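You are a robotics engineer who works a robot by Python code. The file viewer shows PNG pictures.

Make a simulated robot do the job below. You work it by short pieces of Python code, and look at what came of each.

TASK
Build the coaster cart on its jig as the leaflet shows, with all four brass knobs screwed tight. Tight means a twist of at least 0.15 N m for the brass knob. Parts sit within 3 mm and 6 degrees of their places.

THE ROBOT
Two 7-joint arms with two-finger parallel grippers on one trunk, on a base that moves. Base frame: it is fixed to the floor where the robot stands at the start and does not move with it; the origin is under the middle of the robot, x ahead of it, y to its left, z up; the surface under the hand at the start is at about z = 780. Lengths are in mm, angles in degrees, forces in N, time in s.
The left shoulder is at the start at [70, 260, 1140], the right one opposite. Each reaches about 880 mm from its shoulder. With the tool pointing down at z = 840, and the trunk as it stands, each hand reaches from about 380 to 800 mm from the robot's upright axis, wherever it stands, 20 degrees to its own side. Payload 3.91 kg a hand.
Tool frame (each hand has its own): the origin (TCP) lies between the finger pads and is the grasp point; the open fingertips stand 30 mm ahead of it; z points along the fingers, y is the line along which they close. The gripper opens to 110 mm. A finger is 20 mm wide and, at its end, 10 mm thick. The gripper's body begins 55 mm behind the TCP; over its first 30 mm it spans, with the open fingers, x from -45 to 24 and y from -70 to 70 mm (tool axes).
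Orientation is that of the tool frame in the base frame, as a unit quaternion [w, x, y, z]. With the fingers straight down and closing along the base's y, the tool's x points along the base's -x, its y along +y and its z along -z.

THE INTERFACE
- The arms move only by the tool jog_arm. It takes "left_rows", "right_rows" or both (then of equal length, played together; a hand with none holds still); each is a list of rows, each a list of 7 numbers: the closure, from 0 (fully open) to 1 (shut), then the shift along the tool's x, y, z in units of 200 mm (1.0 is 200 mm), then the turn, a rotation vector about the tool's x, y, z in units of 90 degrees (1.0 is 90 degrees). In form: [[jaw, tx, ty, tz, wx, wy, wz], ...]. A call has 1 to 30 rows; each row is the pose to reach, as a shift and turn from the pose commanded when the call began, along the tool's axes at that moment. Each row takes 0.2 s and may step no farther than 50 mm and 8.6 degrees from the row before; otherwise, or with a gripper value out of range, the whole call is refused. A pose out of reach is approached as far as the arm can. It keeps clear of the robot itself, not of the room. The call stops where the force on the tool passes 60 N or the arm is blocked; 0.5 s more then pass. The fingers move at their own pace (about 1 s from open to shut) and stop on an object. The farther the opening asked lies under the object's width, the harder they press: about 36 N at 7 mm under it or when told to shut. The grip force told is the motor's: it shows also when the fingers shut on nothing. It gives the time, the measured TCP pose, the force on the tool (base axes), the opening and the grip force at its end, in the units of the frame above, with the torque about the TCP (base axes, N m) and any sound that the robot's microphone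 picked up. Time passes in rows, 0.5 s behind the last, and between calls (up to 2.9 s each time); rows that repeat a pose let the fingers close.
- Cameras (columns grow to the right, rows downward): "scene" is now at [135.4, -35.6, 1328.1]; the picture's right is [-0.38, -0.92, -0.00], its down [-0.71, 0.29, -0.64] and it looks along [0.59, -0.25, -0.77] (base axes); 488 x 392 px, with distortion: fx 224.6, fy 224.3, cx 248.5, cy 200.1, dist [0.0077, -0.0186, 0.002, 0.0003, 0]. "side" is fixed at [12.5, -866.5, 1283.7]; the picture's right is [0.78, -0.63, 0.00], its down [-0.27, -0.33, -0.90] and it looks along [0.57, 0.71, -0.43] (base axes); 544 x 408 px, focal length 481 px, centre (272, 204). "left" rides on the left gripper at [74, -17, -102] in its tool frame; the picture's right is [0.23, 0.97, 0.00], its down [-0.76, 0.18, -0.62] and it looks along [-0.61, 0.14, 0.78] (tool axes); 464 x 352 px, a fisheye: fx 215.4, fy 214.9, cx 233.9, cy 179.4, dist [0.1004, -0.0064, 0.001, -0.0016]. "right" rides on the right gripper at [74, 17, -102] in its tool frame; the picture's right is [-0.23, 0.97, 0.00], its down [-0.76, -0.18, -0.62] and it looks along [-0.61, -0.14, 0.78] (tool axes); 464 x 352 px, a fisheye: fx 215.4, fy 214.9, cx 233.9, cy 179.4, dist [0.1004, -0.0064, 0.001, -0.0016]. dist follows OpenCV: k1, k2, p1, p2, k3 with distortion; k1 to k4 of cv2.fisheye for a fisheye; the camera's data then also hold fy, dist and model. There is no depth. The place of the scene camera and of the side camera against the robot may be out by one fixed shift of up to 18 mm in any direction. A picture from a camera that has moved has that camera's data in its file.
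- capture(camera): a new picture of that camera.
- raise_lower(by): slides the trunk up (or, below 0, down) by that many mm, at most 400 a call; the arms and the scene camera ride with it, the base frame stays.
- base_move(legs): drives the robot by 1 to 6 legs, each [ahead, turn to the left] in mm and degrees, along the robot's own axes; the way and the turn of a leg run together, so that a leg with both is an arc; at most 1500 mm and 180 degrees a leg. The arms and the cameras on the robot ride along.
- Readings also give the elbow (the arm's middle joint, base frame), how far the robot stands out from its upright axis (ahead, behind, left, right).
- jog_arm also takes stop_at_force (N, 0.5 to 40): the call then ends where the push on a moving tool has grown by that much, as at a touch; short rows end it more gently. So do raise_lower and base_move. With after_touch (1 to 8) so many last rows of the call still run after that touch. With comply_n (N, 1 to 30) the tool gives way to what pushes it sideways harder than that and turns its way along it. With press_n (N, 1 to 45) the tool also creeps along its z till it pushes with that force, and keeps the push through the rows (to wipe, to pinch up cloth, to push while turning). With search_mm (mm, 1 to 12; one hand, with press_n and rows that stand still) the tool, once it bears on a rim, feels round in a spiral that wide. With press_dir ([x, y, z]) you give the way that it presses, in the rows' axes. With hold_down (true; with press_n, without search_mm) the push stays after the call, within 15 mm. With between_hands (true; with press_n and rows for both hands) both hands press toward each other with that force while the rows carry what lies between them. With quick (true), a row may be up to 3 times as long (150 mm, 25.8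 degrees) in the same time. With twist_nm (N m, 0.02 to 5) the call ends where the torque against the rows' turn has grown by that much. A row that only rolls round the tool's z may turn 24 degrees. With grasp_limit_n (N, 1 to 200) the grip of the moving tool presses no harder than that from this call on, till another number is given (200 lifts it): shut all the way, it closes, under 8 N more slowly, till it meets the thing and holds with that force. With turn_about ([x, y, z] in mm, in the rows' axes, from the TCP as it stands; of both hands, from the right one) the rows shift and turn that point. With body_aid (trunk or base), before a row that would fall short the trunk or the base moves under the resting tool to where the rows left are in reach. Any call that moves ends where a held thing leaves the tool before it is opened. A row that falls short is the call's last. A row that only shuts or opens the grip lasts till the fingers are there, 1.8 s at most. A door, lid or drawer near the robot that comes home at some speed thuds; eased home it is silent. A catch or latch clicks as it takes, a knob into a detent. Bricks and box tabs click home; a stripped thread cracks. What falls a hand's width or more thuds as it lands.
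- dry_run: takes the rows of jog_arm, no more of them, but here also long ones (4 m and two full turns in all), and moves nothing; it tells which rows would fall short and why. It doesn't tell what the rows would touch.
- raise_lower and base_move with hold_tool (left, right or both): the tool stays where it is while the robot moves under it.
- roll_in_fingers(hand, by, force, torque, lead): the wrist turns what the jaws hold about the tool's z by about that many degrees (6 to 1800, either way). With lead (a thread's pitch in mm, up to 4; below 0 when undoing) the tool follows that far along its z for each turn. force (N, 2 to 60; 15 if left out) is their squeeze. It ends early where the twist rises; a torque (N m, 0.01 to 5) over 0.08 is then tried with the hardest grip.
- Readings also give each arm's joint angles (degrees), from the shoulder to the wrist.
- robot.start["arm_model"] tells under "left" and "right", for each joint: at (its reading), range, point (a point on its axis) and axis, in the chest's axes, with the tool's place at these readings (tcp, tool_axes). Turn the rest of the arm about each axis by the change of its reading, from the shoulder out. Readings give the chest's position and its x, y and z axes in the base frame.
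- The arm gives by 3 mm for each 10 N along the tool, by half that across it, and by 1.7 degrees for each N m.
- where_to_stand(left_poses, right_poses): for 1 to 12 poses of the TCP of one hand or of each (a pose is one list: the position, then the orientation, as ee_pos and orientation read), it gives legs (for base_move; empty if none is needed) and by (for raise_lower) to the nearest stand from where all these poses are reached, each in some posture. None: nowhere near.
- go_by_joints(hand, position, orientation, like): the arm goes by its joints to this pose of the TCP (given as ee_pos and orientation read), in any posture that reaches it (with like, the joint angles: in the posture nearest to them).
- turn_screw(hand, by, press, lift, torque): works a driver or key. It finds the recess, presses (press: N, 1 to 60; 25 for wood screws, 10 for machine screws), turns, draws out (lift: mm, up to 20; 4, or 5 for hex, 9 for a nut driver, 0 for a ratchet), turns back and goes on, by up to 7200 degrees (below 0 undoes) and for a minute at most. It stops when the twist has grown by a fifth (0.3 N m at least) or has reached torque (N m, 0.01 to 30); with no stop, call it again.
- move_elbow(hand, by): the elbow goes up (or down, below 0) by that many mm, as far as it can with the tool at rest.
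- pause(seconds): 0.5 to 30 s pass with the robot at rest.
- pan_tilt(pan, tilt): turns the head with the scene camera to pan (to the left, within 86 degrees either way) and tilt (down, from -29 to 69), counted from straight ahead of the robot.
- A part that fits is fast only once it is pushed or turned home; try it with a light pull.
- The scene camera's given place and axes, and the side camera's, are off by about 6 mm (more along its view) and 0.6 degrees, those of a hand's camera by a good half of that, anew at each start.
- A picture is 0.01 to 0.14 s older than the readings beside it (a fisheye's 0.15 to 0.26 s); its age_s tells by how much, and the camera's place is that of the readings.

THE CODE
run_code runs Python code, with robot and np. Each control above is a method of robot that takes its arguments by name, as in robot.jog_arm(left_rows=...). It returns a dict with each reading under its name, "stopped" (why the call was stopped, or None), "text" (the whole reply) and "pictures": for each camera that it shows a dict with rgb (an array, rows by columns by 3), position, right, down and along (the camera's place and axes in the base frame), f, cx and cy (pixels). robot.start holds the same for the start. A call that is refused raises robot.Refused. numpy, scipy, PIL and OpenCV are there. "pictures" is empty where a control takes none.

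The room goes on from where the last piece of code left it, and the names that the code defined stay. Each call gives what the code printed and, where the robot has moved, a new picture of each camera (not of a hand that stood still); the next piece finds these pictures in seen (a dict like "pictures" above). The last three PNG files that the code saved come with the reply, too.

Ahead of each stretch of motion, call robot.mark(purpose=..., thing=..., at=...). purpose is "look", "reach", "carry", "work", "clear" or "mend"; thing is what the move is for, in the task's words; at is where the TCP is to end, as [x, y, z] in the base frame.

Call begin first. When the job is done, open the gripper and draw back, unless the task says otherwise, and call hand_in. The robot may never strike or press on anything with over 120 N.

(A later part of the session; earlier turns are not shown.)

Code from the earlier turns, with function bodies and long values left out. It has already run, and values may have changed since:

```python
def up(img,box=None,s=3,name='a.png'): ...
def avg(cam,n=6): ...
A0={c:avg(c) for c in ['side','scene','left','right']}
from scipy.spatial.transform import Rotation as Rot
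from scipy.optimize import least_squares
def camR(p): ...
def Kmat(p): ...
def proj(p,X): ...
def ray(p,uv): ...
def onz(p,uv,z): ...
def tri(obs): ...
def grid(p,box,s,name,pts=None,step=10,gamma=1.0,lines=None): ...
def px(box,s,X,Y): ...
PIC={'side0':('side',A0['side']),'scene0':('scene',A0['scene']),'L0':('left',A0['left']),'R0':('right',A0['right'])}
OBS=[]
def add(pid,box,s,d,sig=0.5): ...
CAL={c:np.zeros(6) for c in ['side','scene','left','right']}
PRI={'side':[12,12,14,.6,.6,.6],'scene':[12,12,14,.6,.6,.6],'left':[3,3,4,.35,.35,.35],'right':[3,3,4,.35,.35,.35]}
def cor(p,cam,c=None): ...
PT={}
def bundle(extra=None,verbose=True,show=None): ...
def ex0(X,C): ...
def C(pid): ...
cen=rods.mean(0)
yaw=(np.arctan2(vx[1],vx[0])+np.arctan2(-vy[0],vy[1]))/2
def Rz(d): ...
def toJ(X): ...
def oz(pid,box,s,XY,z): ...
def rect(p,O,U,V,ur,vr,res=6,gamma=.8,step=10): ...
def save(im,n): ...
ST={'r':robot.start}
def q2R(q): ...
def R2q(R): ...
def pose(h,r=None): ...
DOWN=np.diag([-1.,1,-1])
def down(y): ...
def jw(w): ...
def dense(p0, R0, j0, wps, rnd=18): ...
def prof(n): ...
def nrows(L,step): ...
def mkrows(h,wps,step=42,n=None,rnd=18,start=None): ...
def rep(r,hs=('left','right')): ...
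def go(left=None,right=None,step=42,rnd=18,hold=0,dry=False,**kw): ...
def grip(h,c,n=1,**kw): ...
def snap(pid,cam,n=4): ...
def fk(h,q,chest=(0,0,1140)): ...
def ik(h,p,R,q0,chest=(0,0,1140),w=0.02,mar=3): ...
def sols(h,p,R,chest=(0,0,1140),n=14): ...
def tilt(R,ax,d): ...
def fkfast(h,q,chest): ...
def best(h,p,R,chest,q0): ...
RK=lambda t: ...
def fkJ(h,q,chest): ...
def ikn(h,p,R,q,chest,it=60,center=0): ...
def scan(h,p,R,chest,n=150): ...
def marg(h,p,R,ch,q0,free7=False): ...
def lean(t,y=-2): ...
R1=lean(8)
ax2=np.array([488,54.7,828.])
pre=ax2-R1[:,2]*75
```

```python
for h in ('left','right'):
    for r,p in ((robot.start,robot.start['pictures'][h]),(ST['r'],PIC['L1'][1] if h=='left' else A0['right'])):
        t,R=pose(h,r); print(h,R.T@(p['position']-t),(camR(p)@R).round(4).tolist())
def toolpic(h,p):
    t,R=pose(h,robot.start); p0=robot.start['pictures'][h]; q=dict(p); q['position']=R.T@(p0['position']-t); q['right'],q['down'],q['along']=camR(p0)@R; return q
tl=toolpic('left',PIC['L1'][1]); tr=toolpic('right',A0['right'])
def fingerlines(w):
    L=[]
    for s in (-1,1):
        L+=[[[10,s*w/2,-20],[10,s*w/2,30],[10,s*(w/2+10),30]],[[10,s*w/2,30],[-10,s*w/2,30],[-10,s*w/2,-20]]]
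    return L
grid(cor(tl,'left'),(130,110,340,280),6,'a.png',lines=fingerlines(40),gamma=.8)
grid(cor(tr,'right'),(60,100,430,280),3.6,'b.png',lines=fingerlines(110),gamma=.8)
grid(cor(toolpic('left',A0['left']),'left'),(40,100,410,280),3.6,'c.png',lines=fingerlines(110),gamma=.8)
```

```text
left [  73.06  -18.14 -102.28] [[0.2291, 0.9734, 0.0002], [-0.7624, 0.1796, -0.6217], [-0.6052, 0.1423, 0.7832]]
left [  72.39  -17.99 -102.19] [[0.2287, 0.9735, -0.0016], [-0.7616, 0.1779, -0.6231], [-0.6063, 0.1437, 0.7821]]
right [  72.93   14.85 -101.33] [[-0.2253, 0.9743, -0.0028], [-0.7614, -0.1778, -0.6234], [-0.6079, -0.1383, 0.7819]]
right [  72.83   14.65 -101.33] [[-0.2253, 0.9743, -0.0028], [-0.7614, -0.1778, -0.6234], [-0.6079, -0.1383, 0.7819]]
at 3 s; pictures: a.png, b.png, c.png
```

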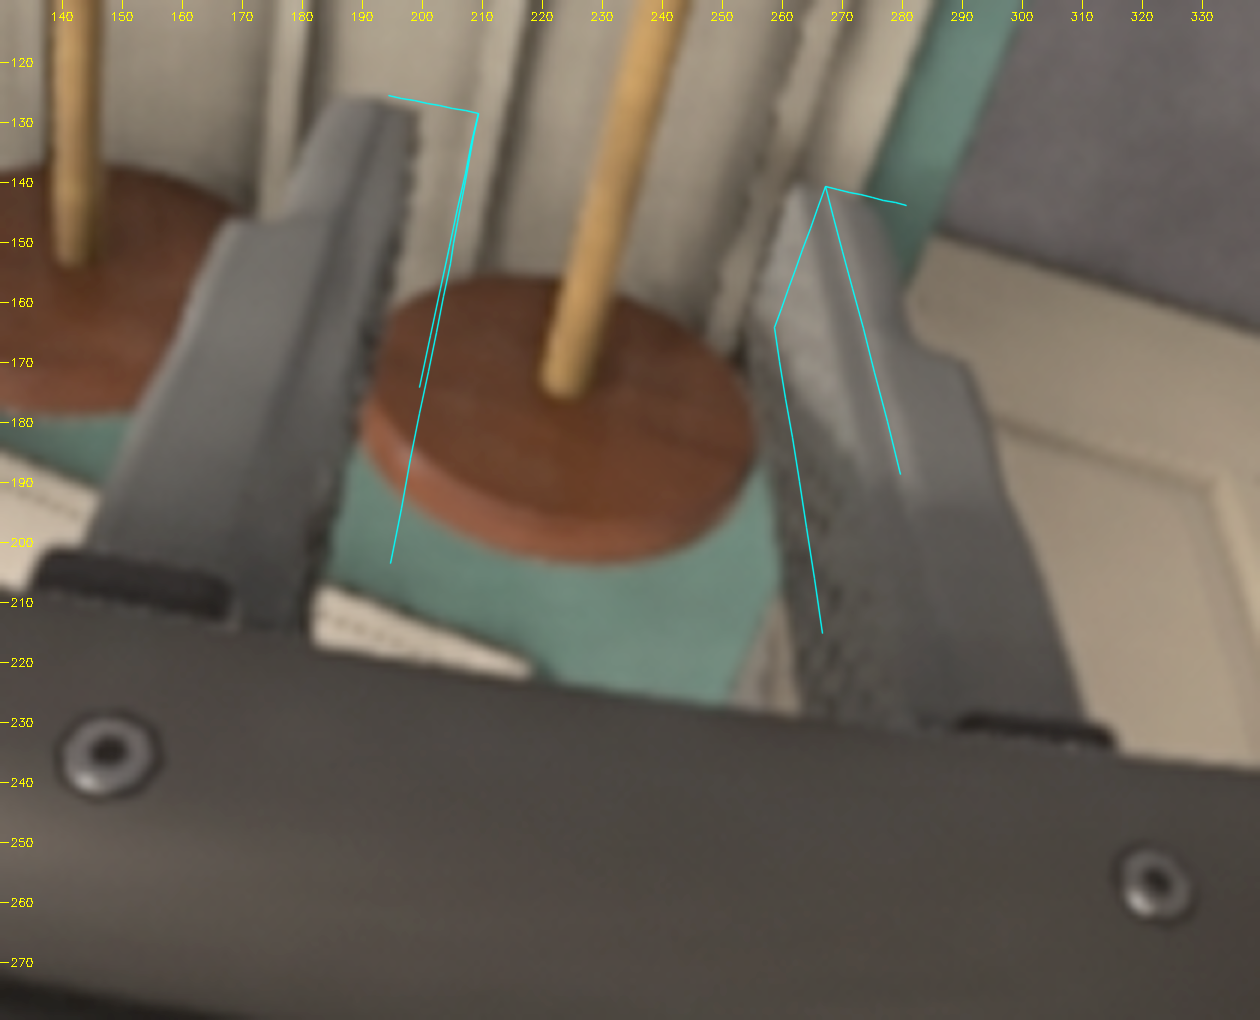

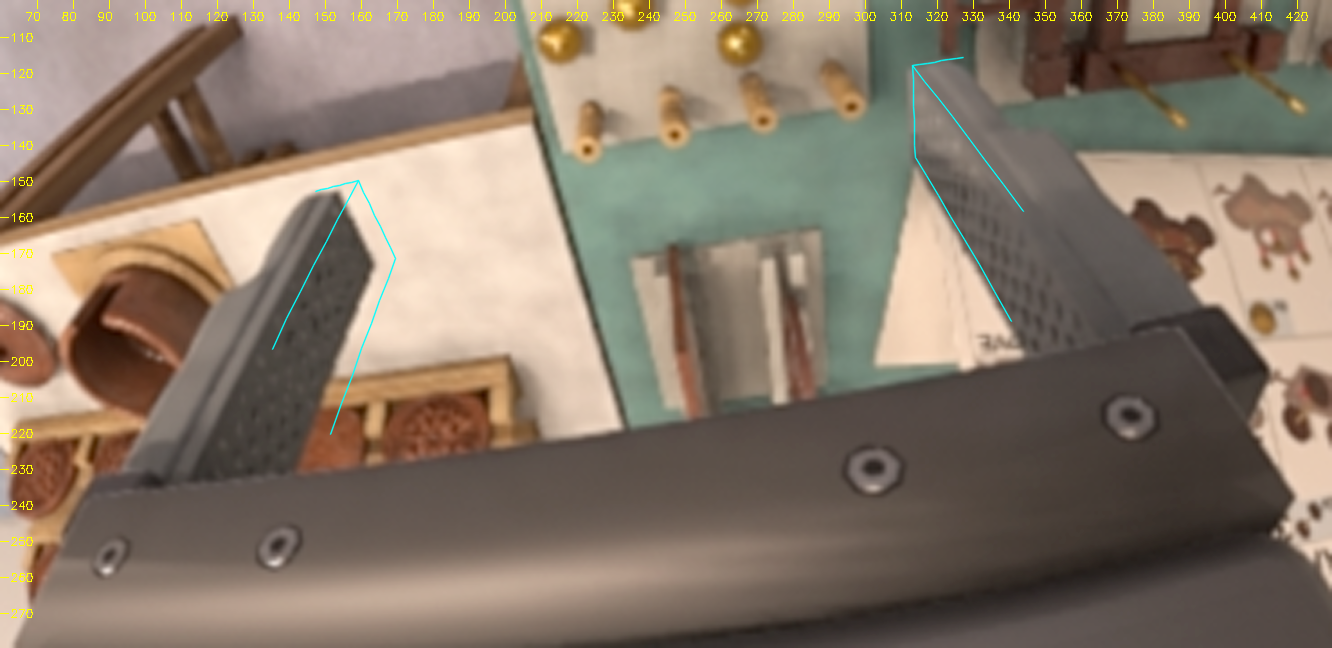

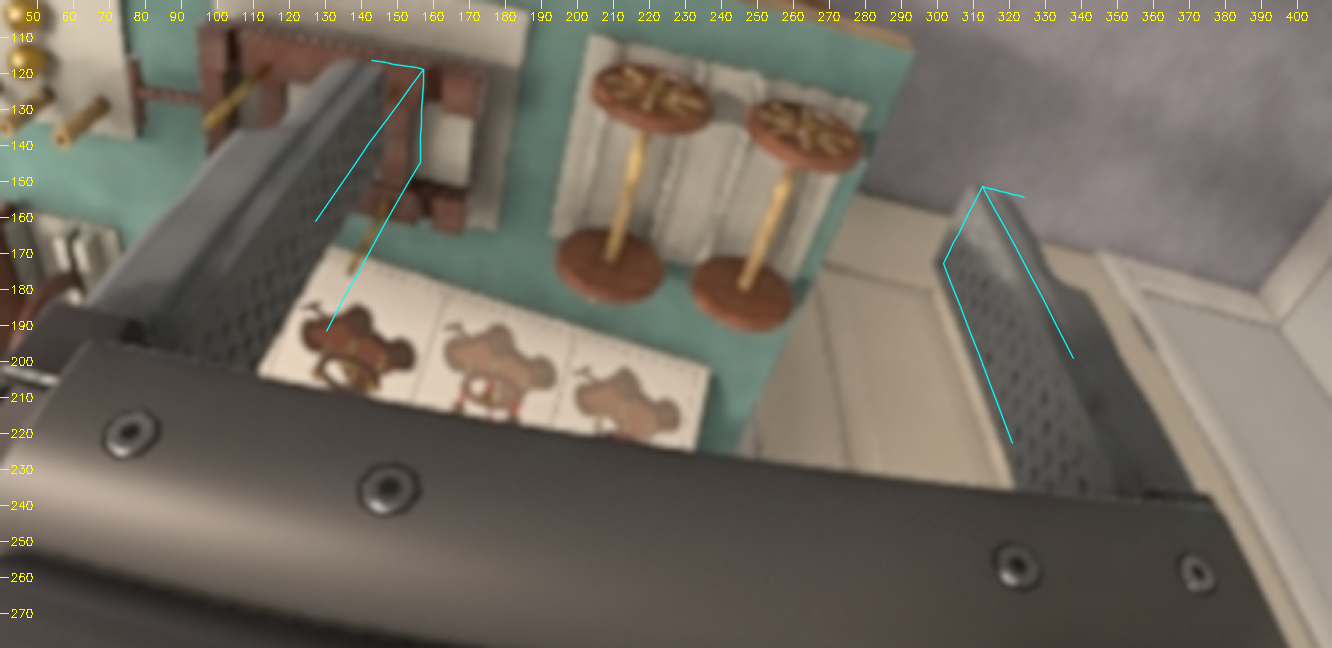

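```python
MNT={'left':[],'right':[]}
def logm(h,r,p):
    t,R=pose(h,r); MNT[h].append((R.T@(p['position']-t),camR(p)@R))
logm('left',robot.start,robot.start['pictures']['left']);logm('left',ST['r'],PIC['L1'][1]);logm('right',robot.start,robot.start['pictures']['right'])
def mount(h):
    return np.mean([m[0] for m in MNT[h]],0),Rot.from_matrix(np.array([m[1] for m in MNT[h]])).mean().as_matrix()
def toolpic(h,p=None):
    q=dict(p or A0[h]); q['position'],M=mount(h); q['right'],q['down'],q['along']=M; return q
def truepose(h,p):
    m,M=mount(h); R=camR(p).T@M; return np.array(p['position'])-R@m,R
TOBS=[]
def addt(h,box,s,w,d,sig=.6):
    for n,q in d.items(): TOBS.append((h,n,w,px(box,s,*q),sig if n[0]=='F' or n[0]=='G' else .4))
addt('left',(40,100),3.6,110,{'A-':(130,433),'B-':(389,488),'B+':(1017,566),'A+':(1197,573),'F-':(382,66),'F+':(970,188),'G+':(936,264)})
addt('left',(130,110),6,40,{'F-':(418,113),'F+':(793,186),'G+':(752,315)})
addt('right',(60,100),3.6,110,{'A-':(111,557),'B-':(278,546),'B+':(873,469),'A+':(1130,416),'F-':(339,192),'G-':(373,265),'F+':(908,70),'G+':(911,163)})
TG=np.array([15.,55,-60,30,-60,2,10,30])  # screw x, yA, zA, yB, zB, finger gap extra, half width, tip z
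def tpt(n,w,g):
    s=1 if n[1]=='+' else -1
    return {'A':[g[0],s*g[1],g[2]],'B':[g[0],s*g[3],g[4]],'F':[g[6],s*(w/2+g[5]),g[7]],'G':[-g[6],s*(w/2+g[5]),g[7]]}[n[0]]
def bundle(extra=None,verbose=True,show=None):
    global TG
    cnt={}
    for o in OBS: cnt.setdefault(o[1],[]).append(o)
    names=[n for n in cnt if len(cnt[n])>=2]
    X0=[PT[n] if n in PT else tri([(C(o[0]),o[2]) for o in cnt[n]])[0] for n in names]
    cams=list(CAL); idx={n:i for i,n in enumerate(names)}; byp={}
    for o in OBS:
        if o[1] in idx: byp.setdefault(o[0],[]).append(o)
    TP={h:toolpic(h) for h in ('left','right')}
    def f(x,det=False):
        Cc={c:x[6*i:6*i+6] for i,c in enumerate(cams)}; g=x[24:32]; X=x[32:].reshape(-1,3); r=[];D=[]
        for pid,os_ in byp.items():
            cam,p=PIC[pid]; e=proj(cor(p,cam,Cc[cam]),X[[idx[o[1]] for o in os_]])-np.array([o[2] for o in os_])
            r.append((e/np.array([o[3] for o in os_])[:,None]).ravel()); D+=[(pid,o[1],ee) for o,ee in zip(os_,e)]
        for h in TP:
            os_=[o for o in TOBS if o[0]==h]; e=proj(cor(TP[h],h,Cc[h]),[tpt(o[1],o[2],g) for o in os_])-np.array([o[3] for o in os_])
            r.append((e/np.array([o[4] for o in os_])[:,None]).ravel()); D+=[(h,o[1],ee) for o,ee in zip(os_,e)]
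        if det: return D
        r.append((g[5:]-[0,10,30])/[2,.7,.7])
        for c in cams: r.append(Cc[c]/np.array(PRI[c]))
        if extra: r.append(np.array(extra({n:X[i] for n,i in idx.items()},Cc),float))
        return np.concatenate(r)
    s=least_squares(f,np.r_[np.concatenate([CAL[c] for c in cams]),TG,np.ravel(X0)],loss='soft_l1',f_scale=2,x_scale='jac',max_nfev=30)
    for i,c in enumerate(cams): CAL[c]=s.x[6*i:6*i+6]
    TG=s.x[24:32]
    for n,i in idx.items(): PT[n]=s.x[32+3*i:35+3*i]
    if verbose:
        D=f(s.x,True); print('rms',np.sqrt(np.mean([e@e for _,_,e in D])))
        print([(a,b,e.round(1).tolist()) for a,b,e in D if np.linalg.norm(e)>1.0])
        print(CAL,TG)
        for n in names:
            if show is None or n in show: print(n,PT[n].round(1),len(cnt[n]))
add('L1',(0,0),8,dict(jNL=(785,66),bNL=(185,420),bFL=(280,943)),.7)
add('L1',(100,10),6,dict(a1F=(255,852),a2F=(744,982),apNR=(168,30),apNL=(1238,255),h1=(290,100),h2=(947,230)),.7)
add('L0',(80,80),7,dict(apNL=(1408,347),h1=(986,312),h2=(1282,388)),.7)
add('side0',(140,165),8,dict(h1=(268,445),h2=(128,325),apNL=(47,398)),.7)
add('scene0',(145,105),6,dict(h1=(354,868),h2=(136,943),apNL=(60,1030)),.7)
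add('scene1',(125,80),7,dict(tFL=(826,727),bFL=(828,848),tNL=(898,875),tFR=(1007,678)),.6)
bundle(ex0)
```

```text
rms 0.4204881949802925
[('L0', 'h1', [1.2, -0.1]), ('L0', 'h2', [1.5, -0.3]), ('left', 'G+', [-0.6, 1.5]), ('right', 'G+', [0.2, -1.3])]
{'side': array([-0.97, -6.26, -1.49, -0.09,  0.28,  0.15]), 'scene': array([-9.56,  2.28, -9.42,  0.14,  0.15,  0.17]), 'left': array([ 3.57, -2.28,  6.28, -0.31,  0.38,  0.17]), 'right': array([ 3.01, -0.95,  2.12,  0.22, -0.05,  0.16])} [ 22.67  46.35 -63.35  25.45 -63.34   0.97   9.38  29.88]
tNL [ 446.8 -167.1  905.6] 4
tNR [ 444.2 -243.1  905.6] 3
tFL [ 522.6 -170.   905.6] 4
tFR [ 519.7 -245.6  905.7] 4
bNL [ 446.8 -167.   833. ] 4
bNR [ 444.2 -243.1  832.9] 4
bFL [ 522.8 -170.   833.2] 5
bFR [ 519.6 -245.6  832.6] 3
jNL [ 407.  -104.2  783.5] 5
jNR [ 400.5 -303.8  782.7] 4
a1F [544.4 -29.2 821.1] 5
a2F [549.   61.  820.1] 4
apNR [413.9 -67.2 782.8] 5
p1 [ 515.5 -401.1  837. ] 3
p2 [ 514.  -449.1  837. ] 3
p3 [ 512.2 -497.3  837. ] 3
p4 [ 510.3 -545.1  837. ] 3
k1 [ 483.6 -452.5  798.6] 3
k2 [ 449.  -447.1  798.6] 3
k3 [ 449.9 -506.6  798.6] 3
k4 [ 459.3 -549.4  798.6] 3
mNL [ 422.  -375.3  786. ] 3
mNR [ 414.7 -564.7  786. ] 3
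mFR [ 532.9 -569.3  788.4] 2
rNL [ 630.  -418.2  787.1] 3
rNR [ 624.3 -547.2  787.1] 3
dN [ 617.1 -516.7  894.4] 3
dF [ 784.1 -523.9  895.3] 2
dh1 [ 669.6 -519.1  875.9] 2
dh2 [ 747.  -521.6  875.9] 2
apNL [419.7 108.8 783.1] 4
h1 [422.9 -24.8 819.5] 4
h2 [425.9  65.5 820.2] 4
at 3 s; pictures: none, as the robot has not moved
```

```python
def circ(c,n,r,k=24):
    n=np.array(n,float);n/=np.linalg.norm(n); a=np.cross(n,[0,0,1.]) if abs(n[2])<.9 else np.cross(n,[0,1.,0]);a/=np.linalg.norm(a);b=np.cross(n,a)
    t=np.linspace(0,2*np.pi,k+1); return np.array(c)+r*(np.outer(np.cos(t),a)+np.outer(np.sin(t),b))
def axle_lines(c,u,half=55,th=10,R=35,r=4):
    v=np.cross([0,0,1.],u); L=[circ(c+s*u*d,u,R) for s in (-1,1) for d in (half,half+th)]
    return L+[[c-u*half+s*r*v,c+u*half+s*r*v] for s in (-1,1)]
def setJ():
    global cen,yaw,RJ
    rods=np.array([PT['t'+k] for k in ['NL','NR','FL','FR']]); cen=rods.mean(0); vx=(rods[2]-rods[0]+rods[3]-rods[1]); vy=(rods[0]-rods[1]+rods[2]-rods[3])
    yaw=np.degrees(np.arctan2(vx[1],vx[0])+np.arctan2(-vy[0],vy[1]))/2; RJ=Rz(yaw); print(cen,yaw,np.linalg.norm(vx)/2,np.linalg.norm(vy)/2)
def J(x,y,z): return np.r_[cen[:2],0]+RJ@np.array([x,y,z],float)
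def toJ(X): return (np.array(X)-np.r_[cen[:2],0])@RJ
setJ()
u=Rz(-2.1)[:,0]
A2=PT['a2F']-u*55;A1=PT['a1F']-u*55
grid(C('L1'),(100,10,310,210),6,'b.png',gamma=.8,lines=axle_lines(A2,u)+axle_lines(A1,u))
save(rect(C('L1'),J(0,0,833),-RJ[:,1],RJ[:,0],(-110,0),(-70,70),7),'a.png')
save(np.vstack([rect(C('R0'),J(0,0,833),-RJ[:,1],RJ[:,0],(-110,110),(-65,65),5),rect(C('side0'),J(0,0,833),-RJ[:,1],RJ[:,0],(-110,110),(-65,65),5)]),'c.png')
```

```text
[ 483.33 -206.43  905.61] -2.0527603024278203 75.71272225949247 75.84033739773133
at 3 s; pictures: b.png, a.png, c.png
```

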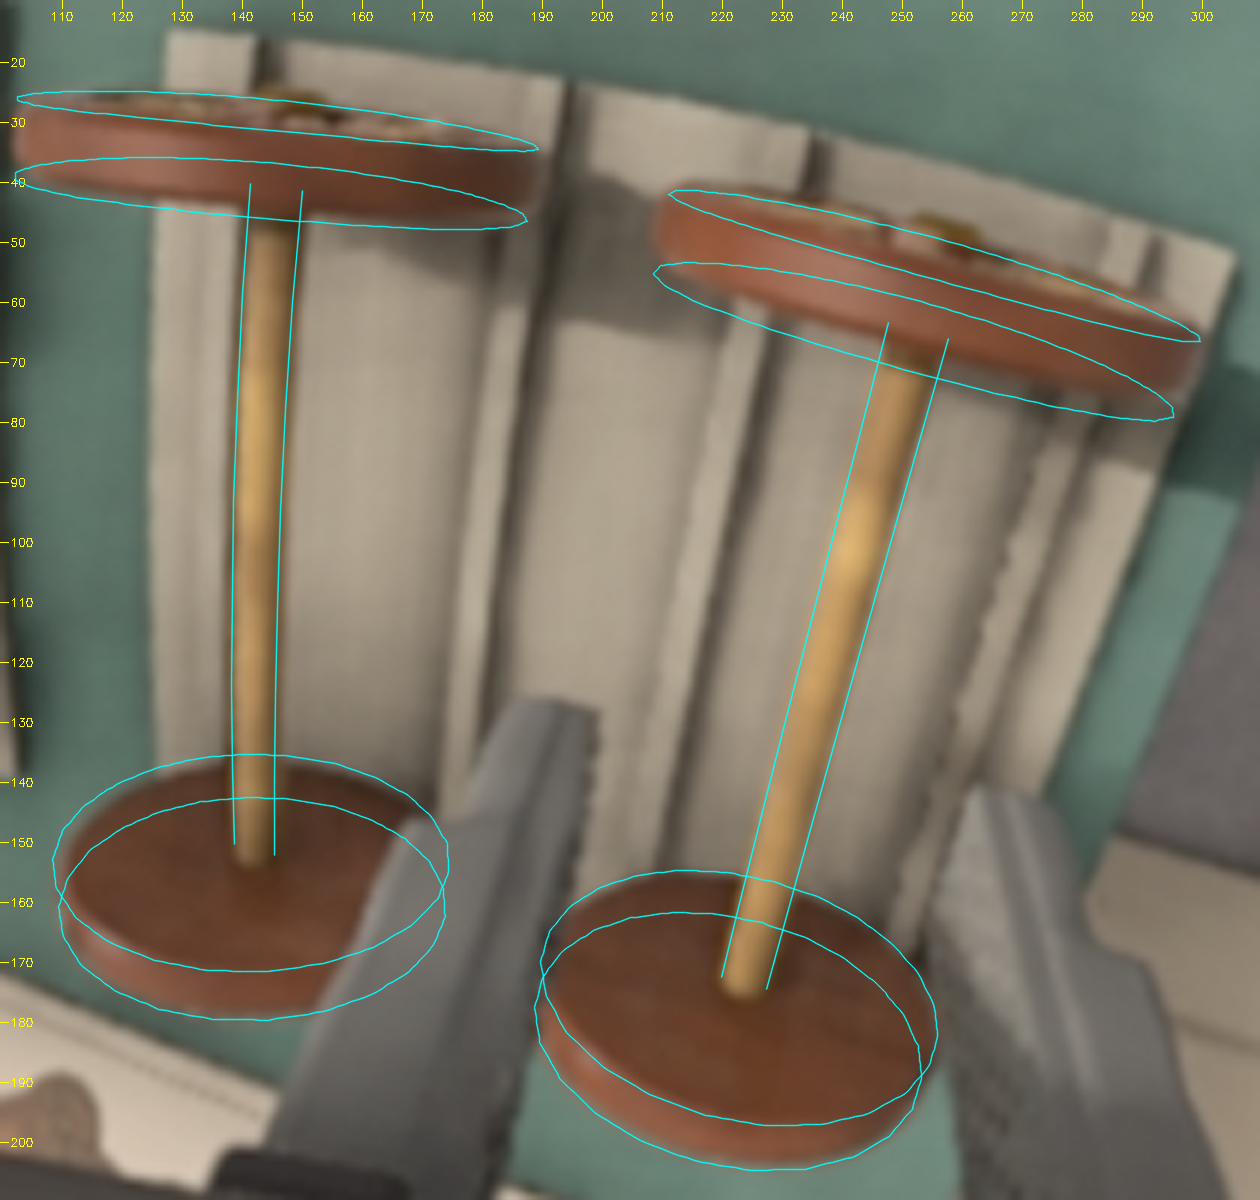

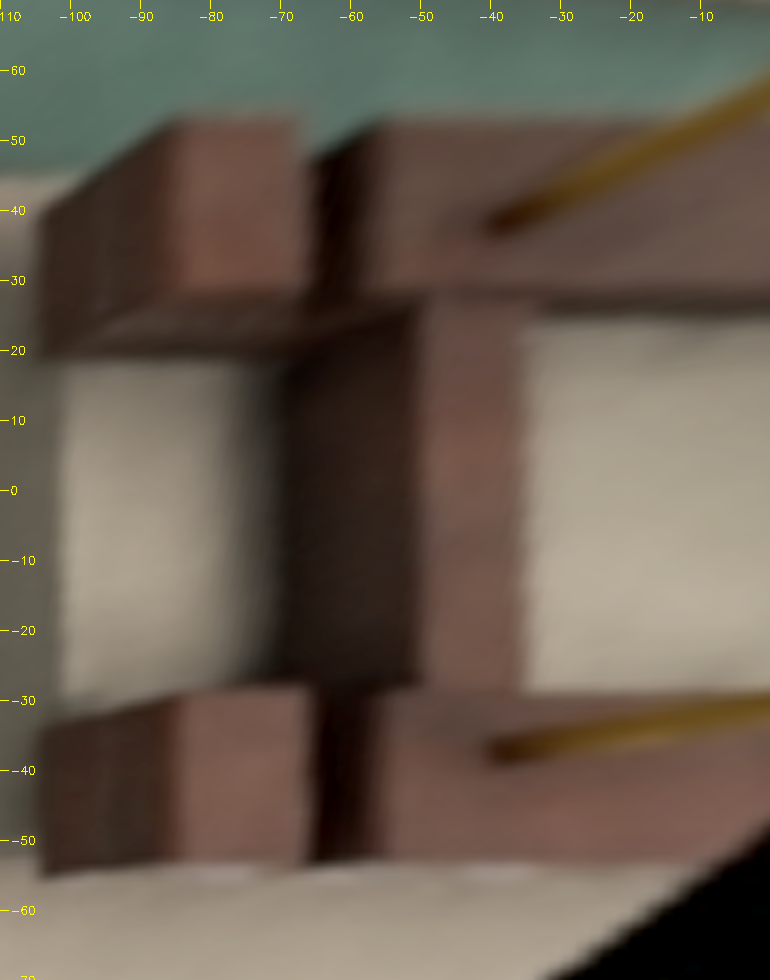

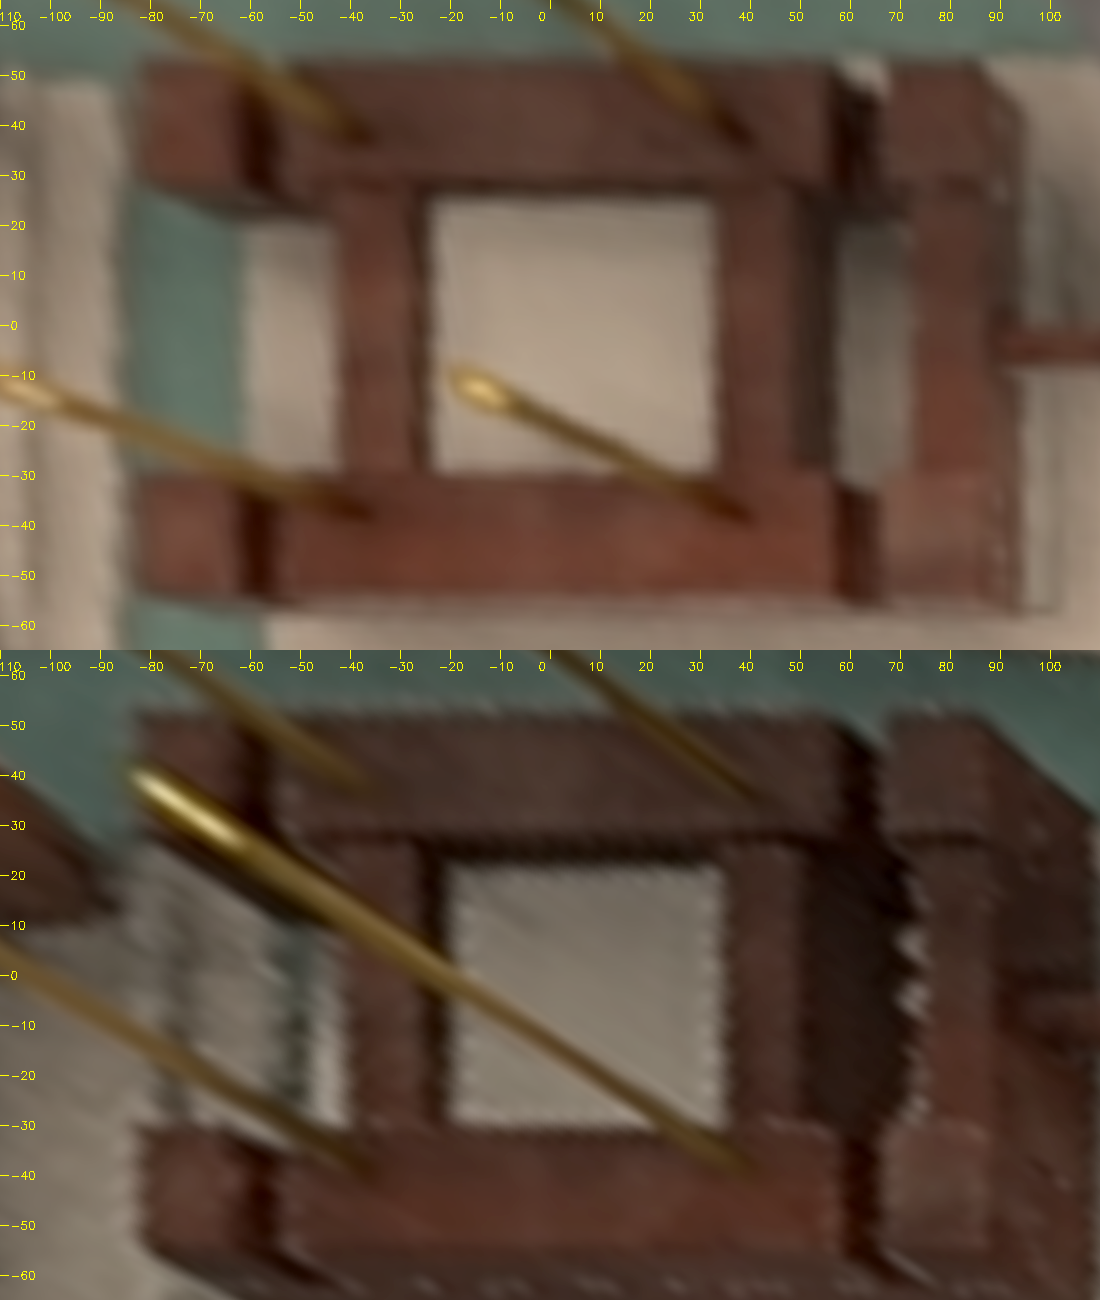

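```python
LASTP={'left':PIC['L1'][1],'right':A0['right']}
_rep0=rep
def rep(r,hs=('left','right')):
    _rep0(r,hs)
    for h in ('left','right'):
        if h in r.get('pictures',{}): LASTP[h]=r['pictures'][h]; logm(h,r,LASTP[h])
A2=PT['a2F']-u*56
R1=lean(8,-2.1); g=A2-R1[:,2]*24.5
robot.mark(purpose='reach',thing='axle with wheels',at=list(g))
go(left=[(g-R1[:,2]*22,R1),(g,)],step=22,rnd=6)
r=grip('left',1.0)
print(g)
if 4<r['left_gripper_width']<10:
    R2=lean(24,yaw); seat=J(0,61,825); hov=seat+[0,0,22]
    robot.mark(purpose='carry',thing='axle with wheels',at=list(seat-R2[:,2]*24.5))
    go(left=[(g+[0,0,85],),(J(0,75,905)-R2[:,2]*24.5,R2),(hov-R2[:,2]*24.5,)],step=36)
    snap('L2','left'); snap('side2','side')
    grid(C('L2'),(100,0,340,240),5,'a.png',gamma=.8)
    grid(C('side2'),(160,130,320,300),7,'b.png',gamma=.75)
```

```text
t 4.3 stopped: None
left [493.9  65.4 844. ] x [-0.999, 0.036, -0.001] z [-0.005, -0.144, -0.99] F [-0.3, 0.6, 0.8] T [-0.01, -0.01, 0.02] w 40.0 g 0.1 q [114.9, 2.6, -140.1, 104.9, -29.5, 12.4, -173.0]
  > left joints allow a turn about the tool's z of: [0.0, -360.0]
t 5.0 stopped: None
left [493.6  65.4 844.1] x [-0.999, 0.036, -0.001] z [-0.005, -0.144, -0.99] F [0.9, 0.6, -0.1] T [0.01, -0.01, 0.0] w 6.7 g 36.4 q [114.9, 2.6, -140.0, 104.9, -29.5, 12.3, -173.0]
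  > left joints allow a turn about the tool's z of: [0.0, -360.0]
[493.17  66.45 844.34]
t 8.2 stopped: None
left [ 485.5 -135.4  869.6] x [-0.999, 0.036, -0.002] z [-0.013, -0.403, -0.915] F [-0.2, 0.4, 0.2] T [-0.02, -0.01, 0.02] w 6.7 g 36.1 q [109.3, -11.3, -128.2, 88.4, -24.0, 14.8, -164.0]
  > left joints allow a turn about the tool's z of: [20.0, -360.0]
at 8 s; pictures: scene, left, side, a.png, b.png
```

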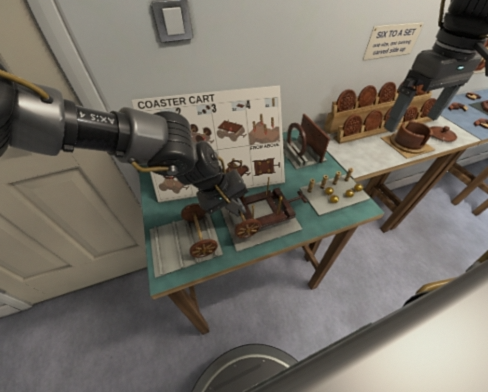

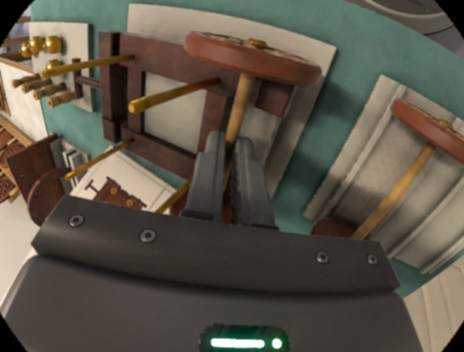

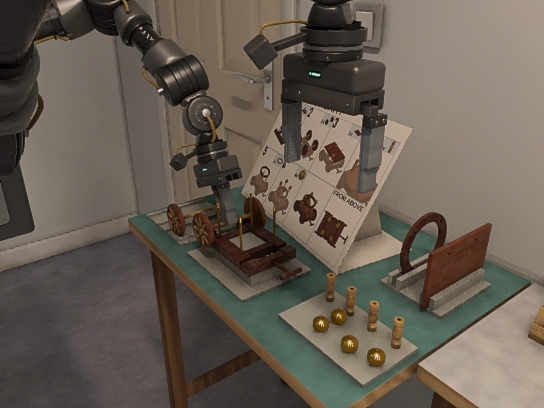

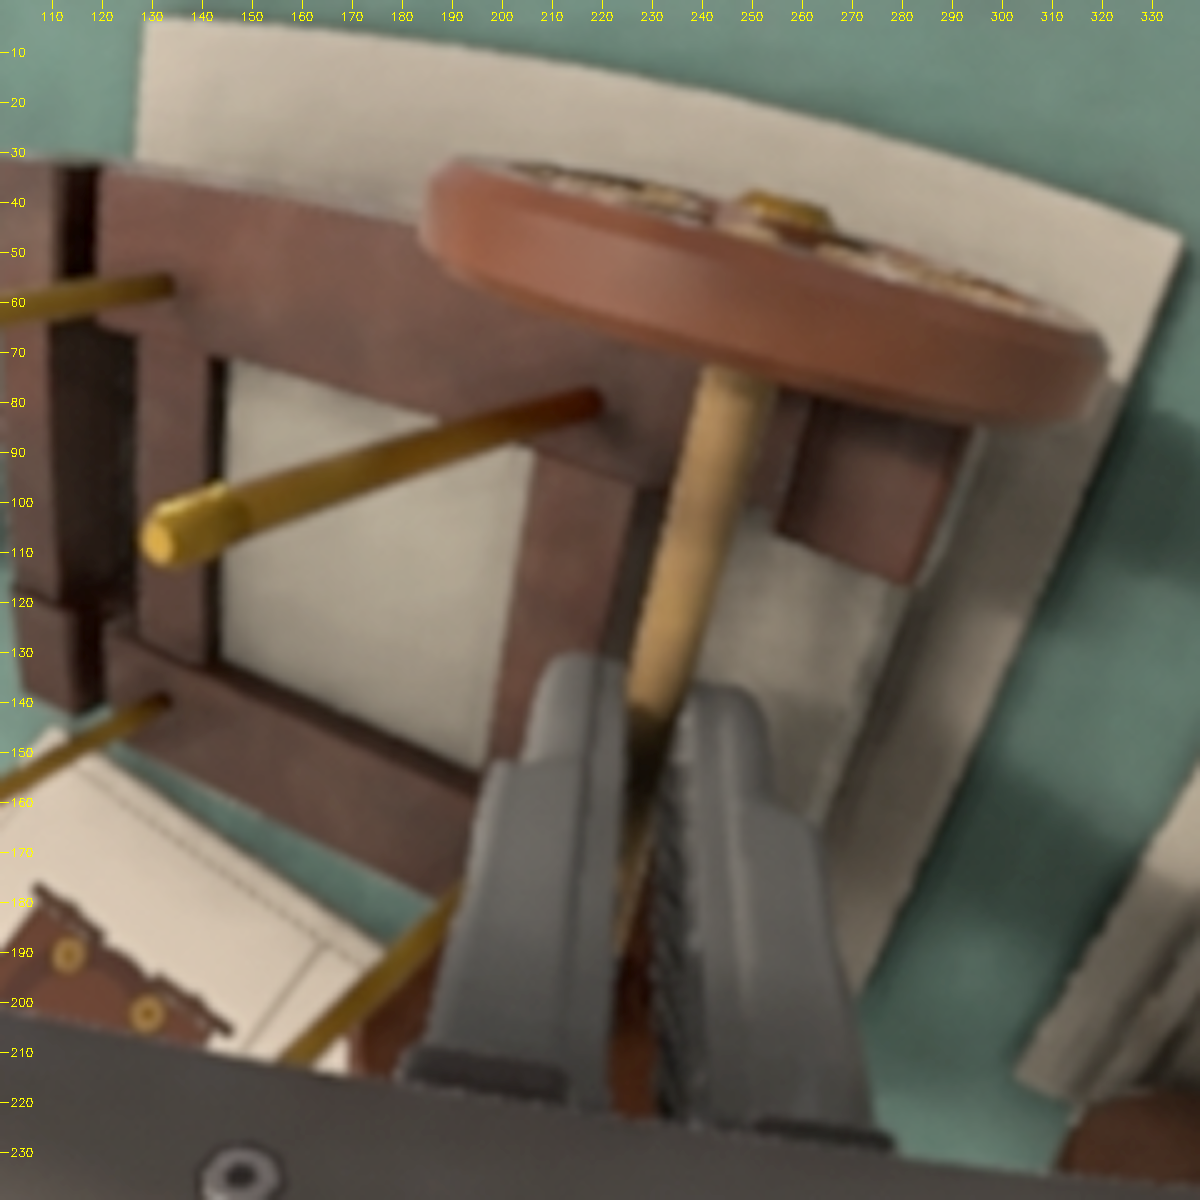

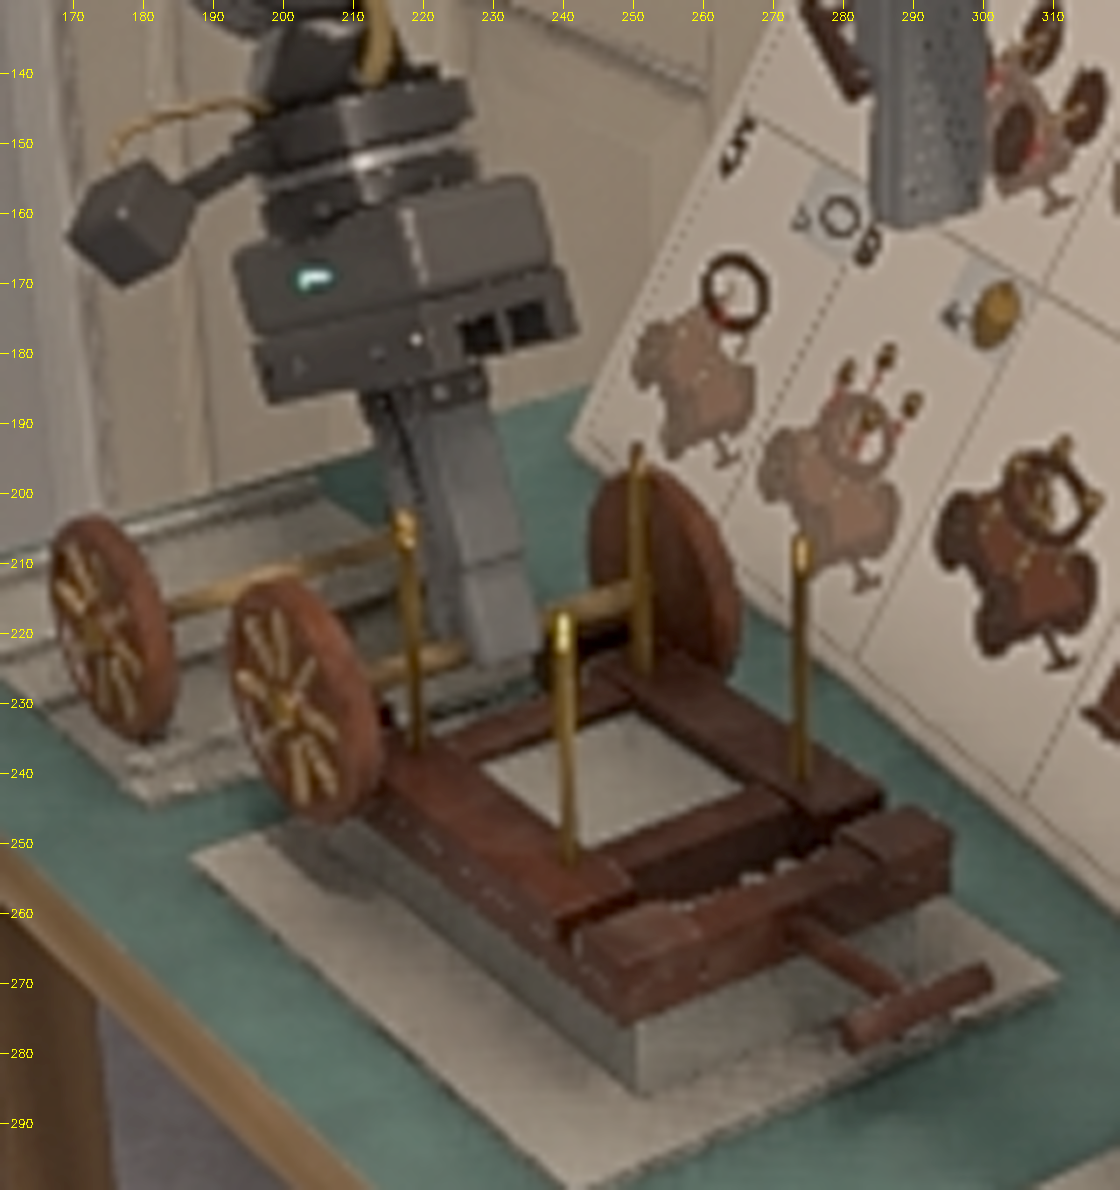

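```python
add('L2',(100,0),5,dict(tNL=(158,541),bNL=(585,402),bNR=(163,284),bFR=(160,703),jNL=(1183,238),jNR=(146,17),apNR=(1016,1075) ),.6)
OBS[:]=[o for o in OBS if not (o[0]=='L2' and o[1]=='apNR')]
grid(C('L2'),(0,0,150,230),6,'b.png',gamma=.8,pts=[PT[k] for k in ['tNR','tFR','k1','k2','k3','k4','p1','p2','p3','p4','mNL']])
bundle(ex0,show=['tNL','tNR','tFL','tFR','bNL','bNR','bFL','bFR']); setJ()
def chassis_lines(z=833):
    L=[]
    for s in (-1,1):
        for a,b in ((-84,-66),(-56,56),(66,84)):
            L.append([J(s*29,a,z),J(s*53,a,z),J(s*53,b,z),J(s*29,b,z),J(s*29,a,z)])
    return L
t,R=truepose('left',PIC['L2'][1]); c=t+R[:,2]*24.5; print(t,toJ(c))
grid(C('L2'),(100,0,340,240),5,'a.png',gamma=.8,lines=chassis_lines(PT['bNL'][2])+axle_lines(c,-R[:,0],56,9,34))
```

```text
rms 0.42721211844768103
[('side0', 'bFR', [0.1, -1.1]), ('L0', 'h1', [1.3, -0.1]), ('L0', 'h2', [1.5, -0.3]), ('left', 'G+', [-0.6, 1.5]), ('right', 'G+', [0.2, -1.3])]
{'side': array([-0.54, -6.97, -1.14, -0.1 ,  0.25,  0.15]), 'scene': array([-9.9 ,  1.78, -9.59,  0.12,  0.17,  0.14]), 'left': array([ 3.59, -2.37,  6.19, -0.35,  0.38,  0.15]), 'right': array([ 2.91, -1.06,  2.02,  0.17,  0.  ,  0.17])} [ 22.85  46.29 -63.45  25.42 -63.44   0.99   9.39  29.85]
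tNL [ 447.  -166.9  905.9] 5
tNR [ 444.3 -242.8  905.9] 3
tFL [ 522.7 -169.7  905.9] 4
tFR [ 520.1 -245.4  905.9] 4
bNL [ 447.  -167.   833.5] 5
bNR [ 444.3 -242.9  833.4] 5
bFL [ 522.8 -169.8  833.7] 5
bFR [ 520.1 -245.5  833.4] 4
[ 483.54 -206.24  905.91] -2.019969380554439 75.75954449442655 75.82956576658168
[ 486.03 -135.17  868.91] [  0.01  61.21 846.5 ]
at 8 s; pictures: b.png, a.png
```

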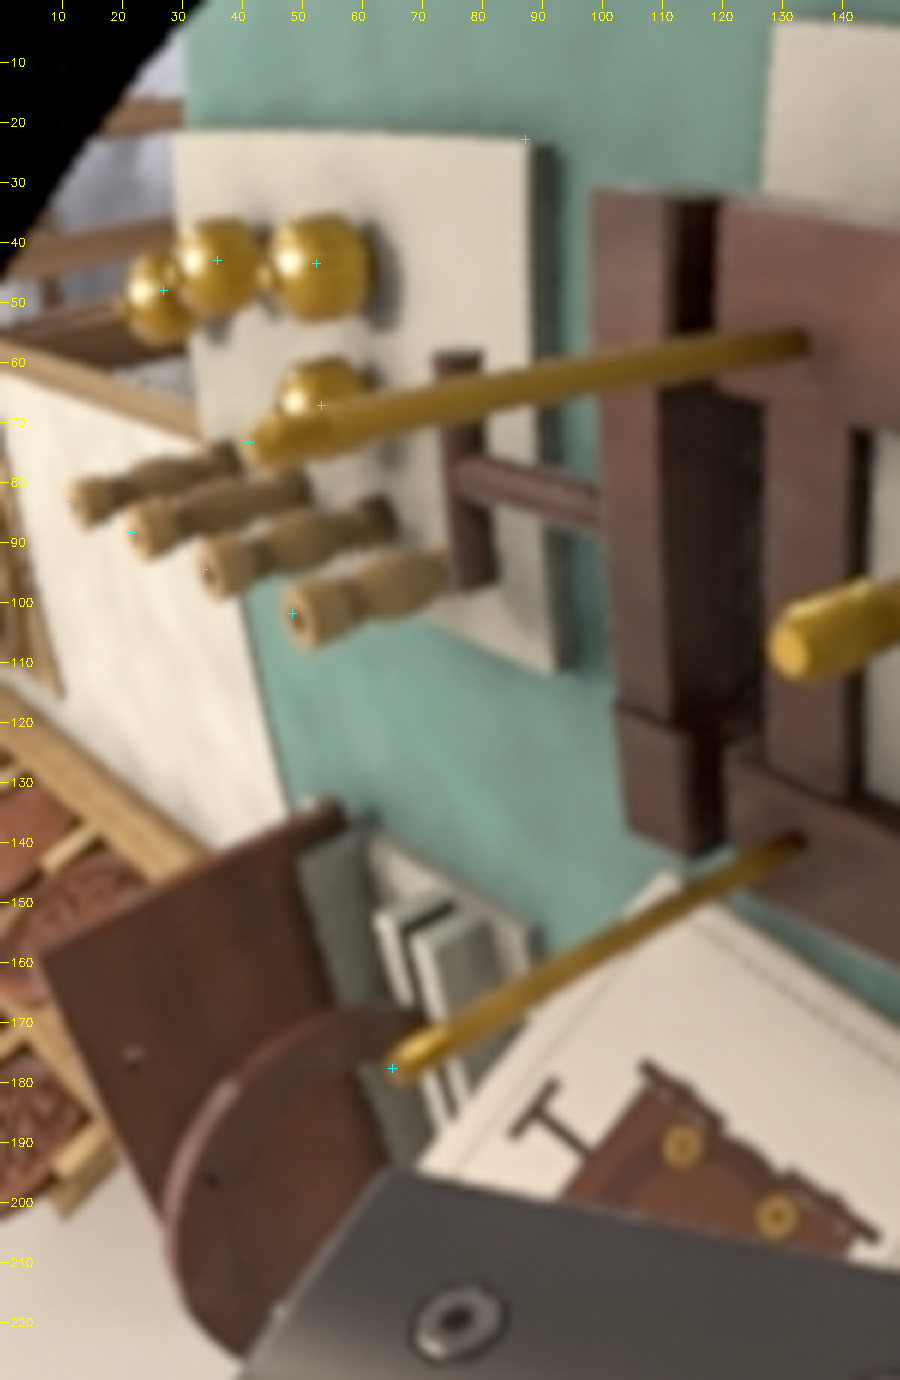

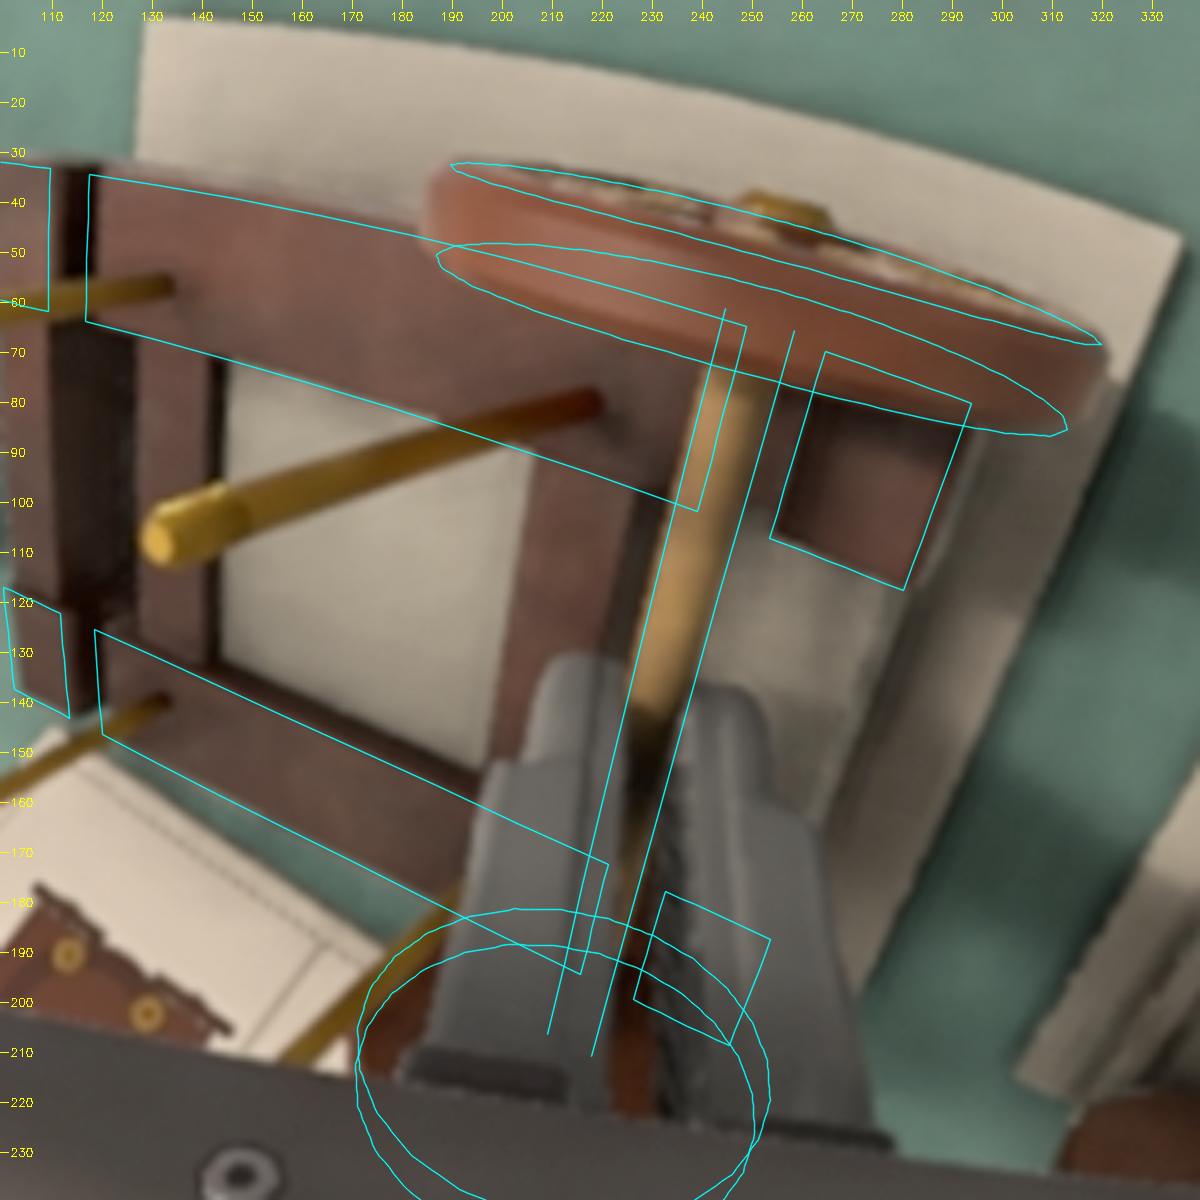

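```python
add('L2',(0,0),6,dict(tNR=(262,443),tFR=(402,1068),mNL=(528,137),k2=(319,268),k3=(219,266),p1=(297,615),p2=(211,571),dN=(42,958),mFL=(556,672)),.6)
p,R=pose('left')
r=go(left=[(p+[0,0.5,-24],)],step=6,stop_at_force=5)
t,R=truepose('left',LASTP['left']); print(toJ(t+R[:,2]*24.5))
snap('L3','left'); snap('side3','side')
grid(C('L3'),(100,0,340,240),4,'a.png',gamma=.8)
grid(C('side3'),(160,170,320,300),7,'b.png',gamma=.75)
```

```text
t 9.8 stopped: stopped in row 6 (left hand): the force on the tool changed by as much as was asked; the commanded pose now lies on the row's line, as far along as the tool got
left [ 487.4 -135.8  852.3] x [-0.999, 0.035, 0.001] z [-0.015, -0.401, -0.916] F [-0.3, -1.1, -0.6] T [0.04, 0.02, 0.05] w 6.7 g 35.8 q [107.5, -11.7, -129.2, 87.5, -23.7, 13.9, -164.9]
  > left joints allow a turn about the tool's z of: [20.0, -360.0]
  > stopped in row 6 (left hand): the force on the tool changed by as much as was asked; the commanded pose now lies on the row's line, as far along as the tool got
[ -5.87 269.66 878.43]
at 10 s; pictures: scene, left, side, a.png, b.png
```

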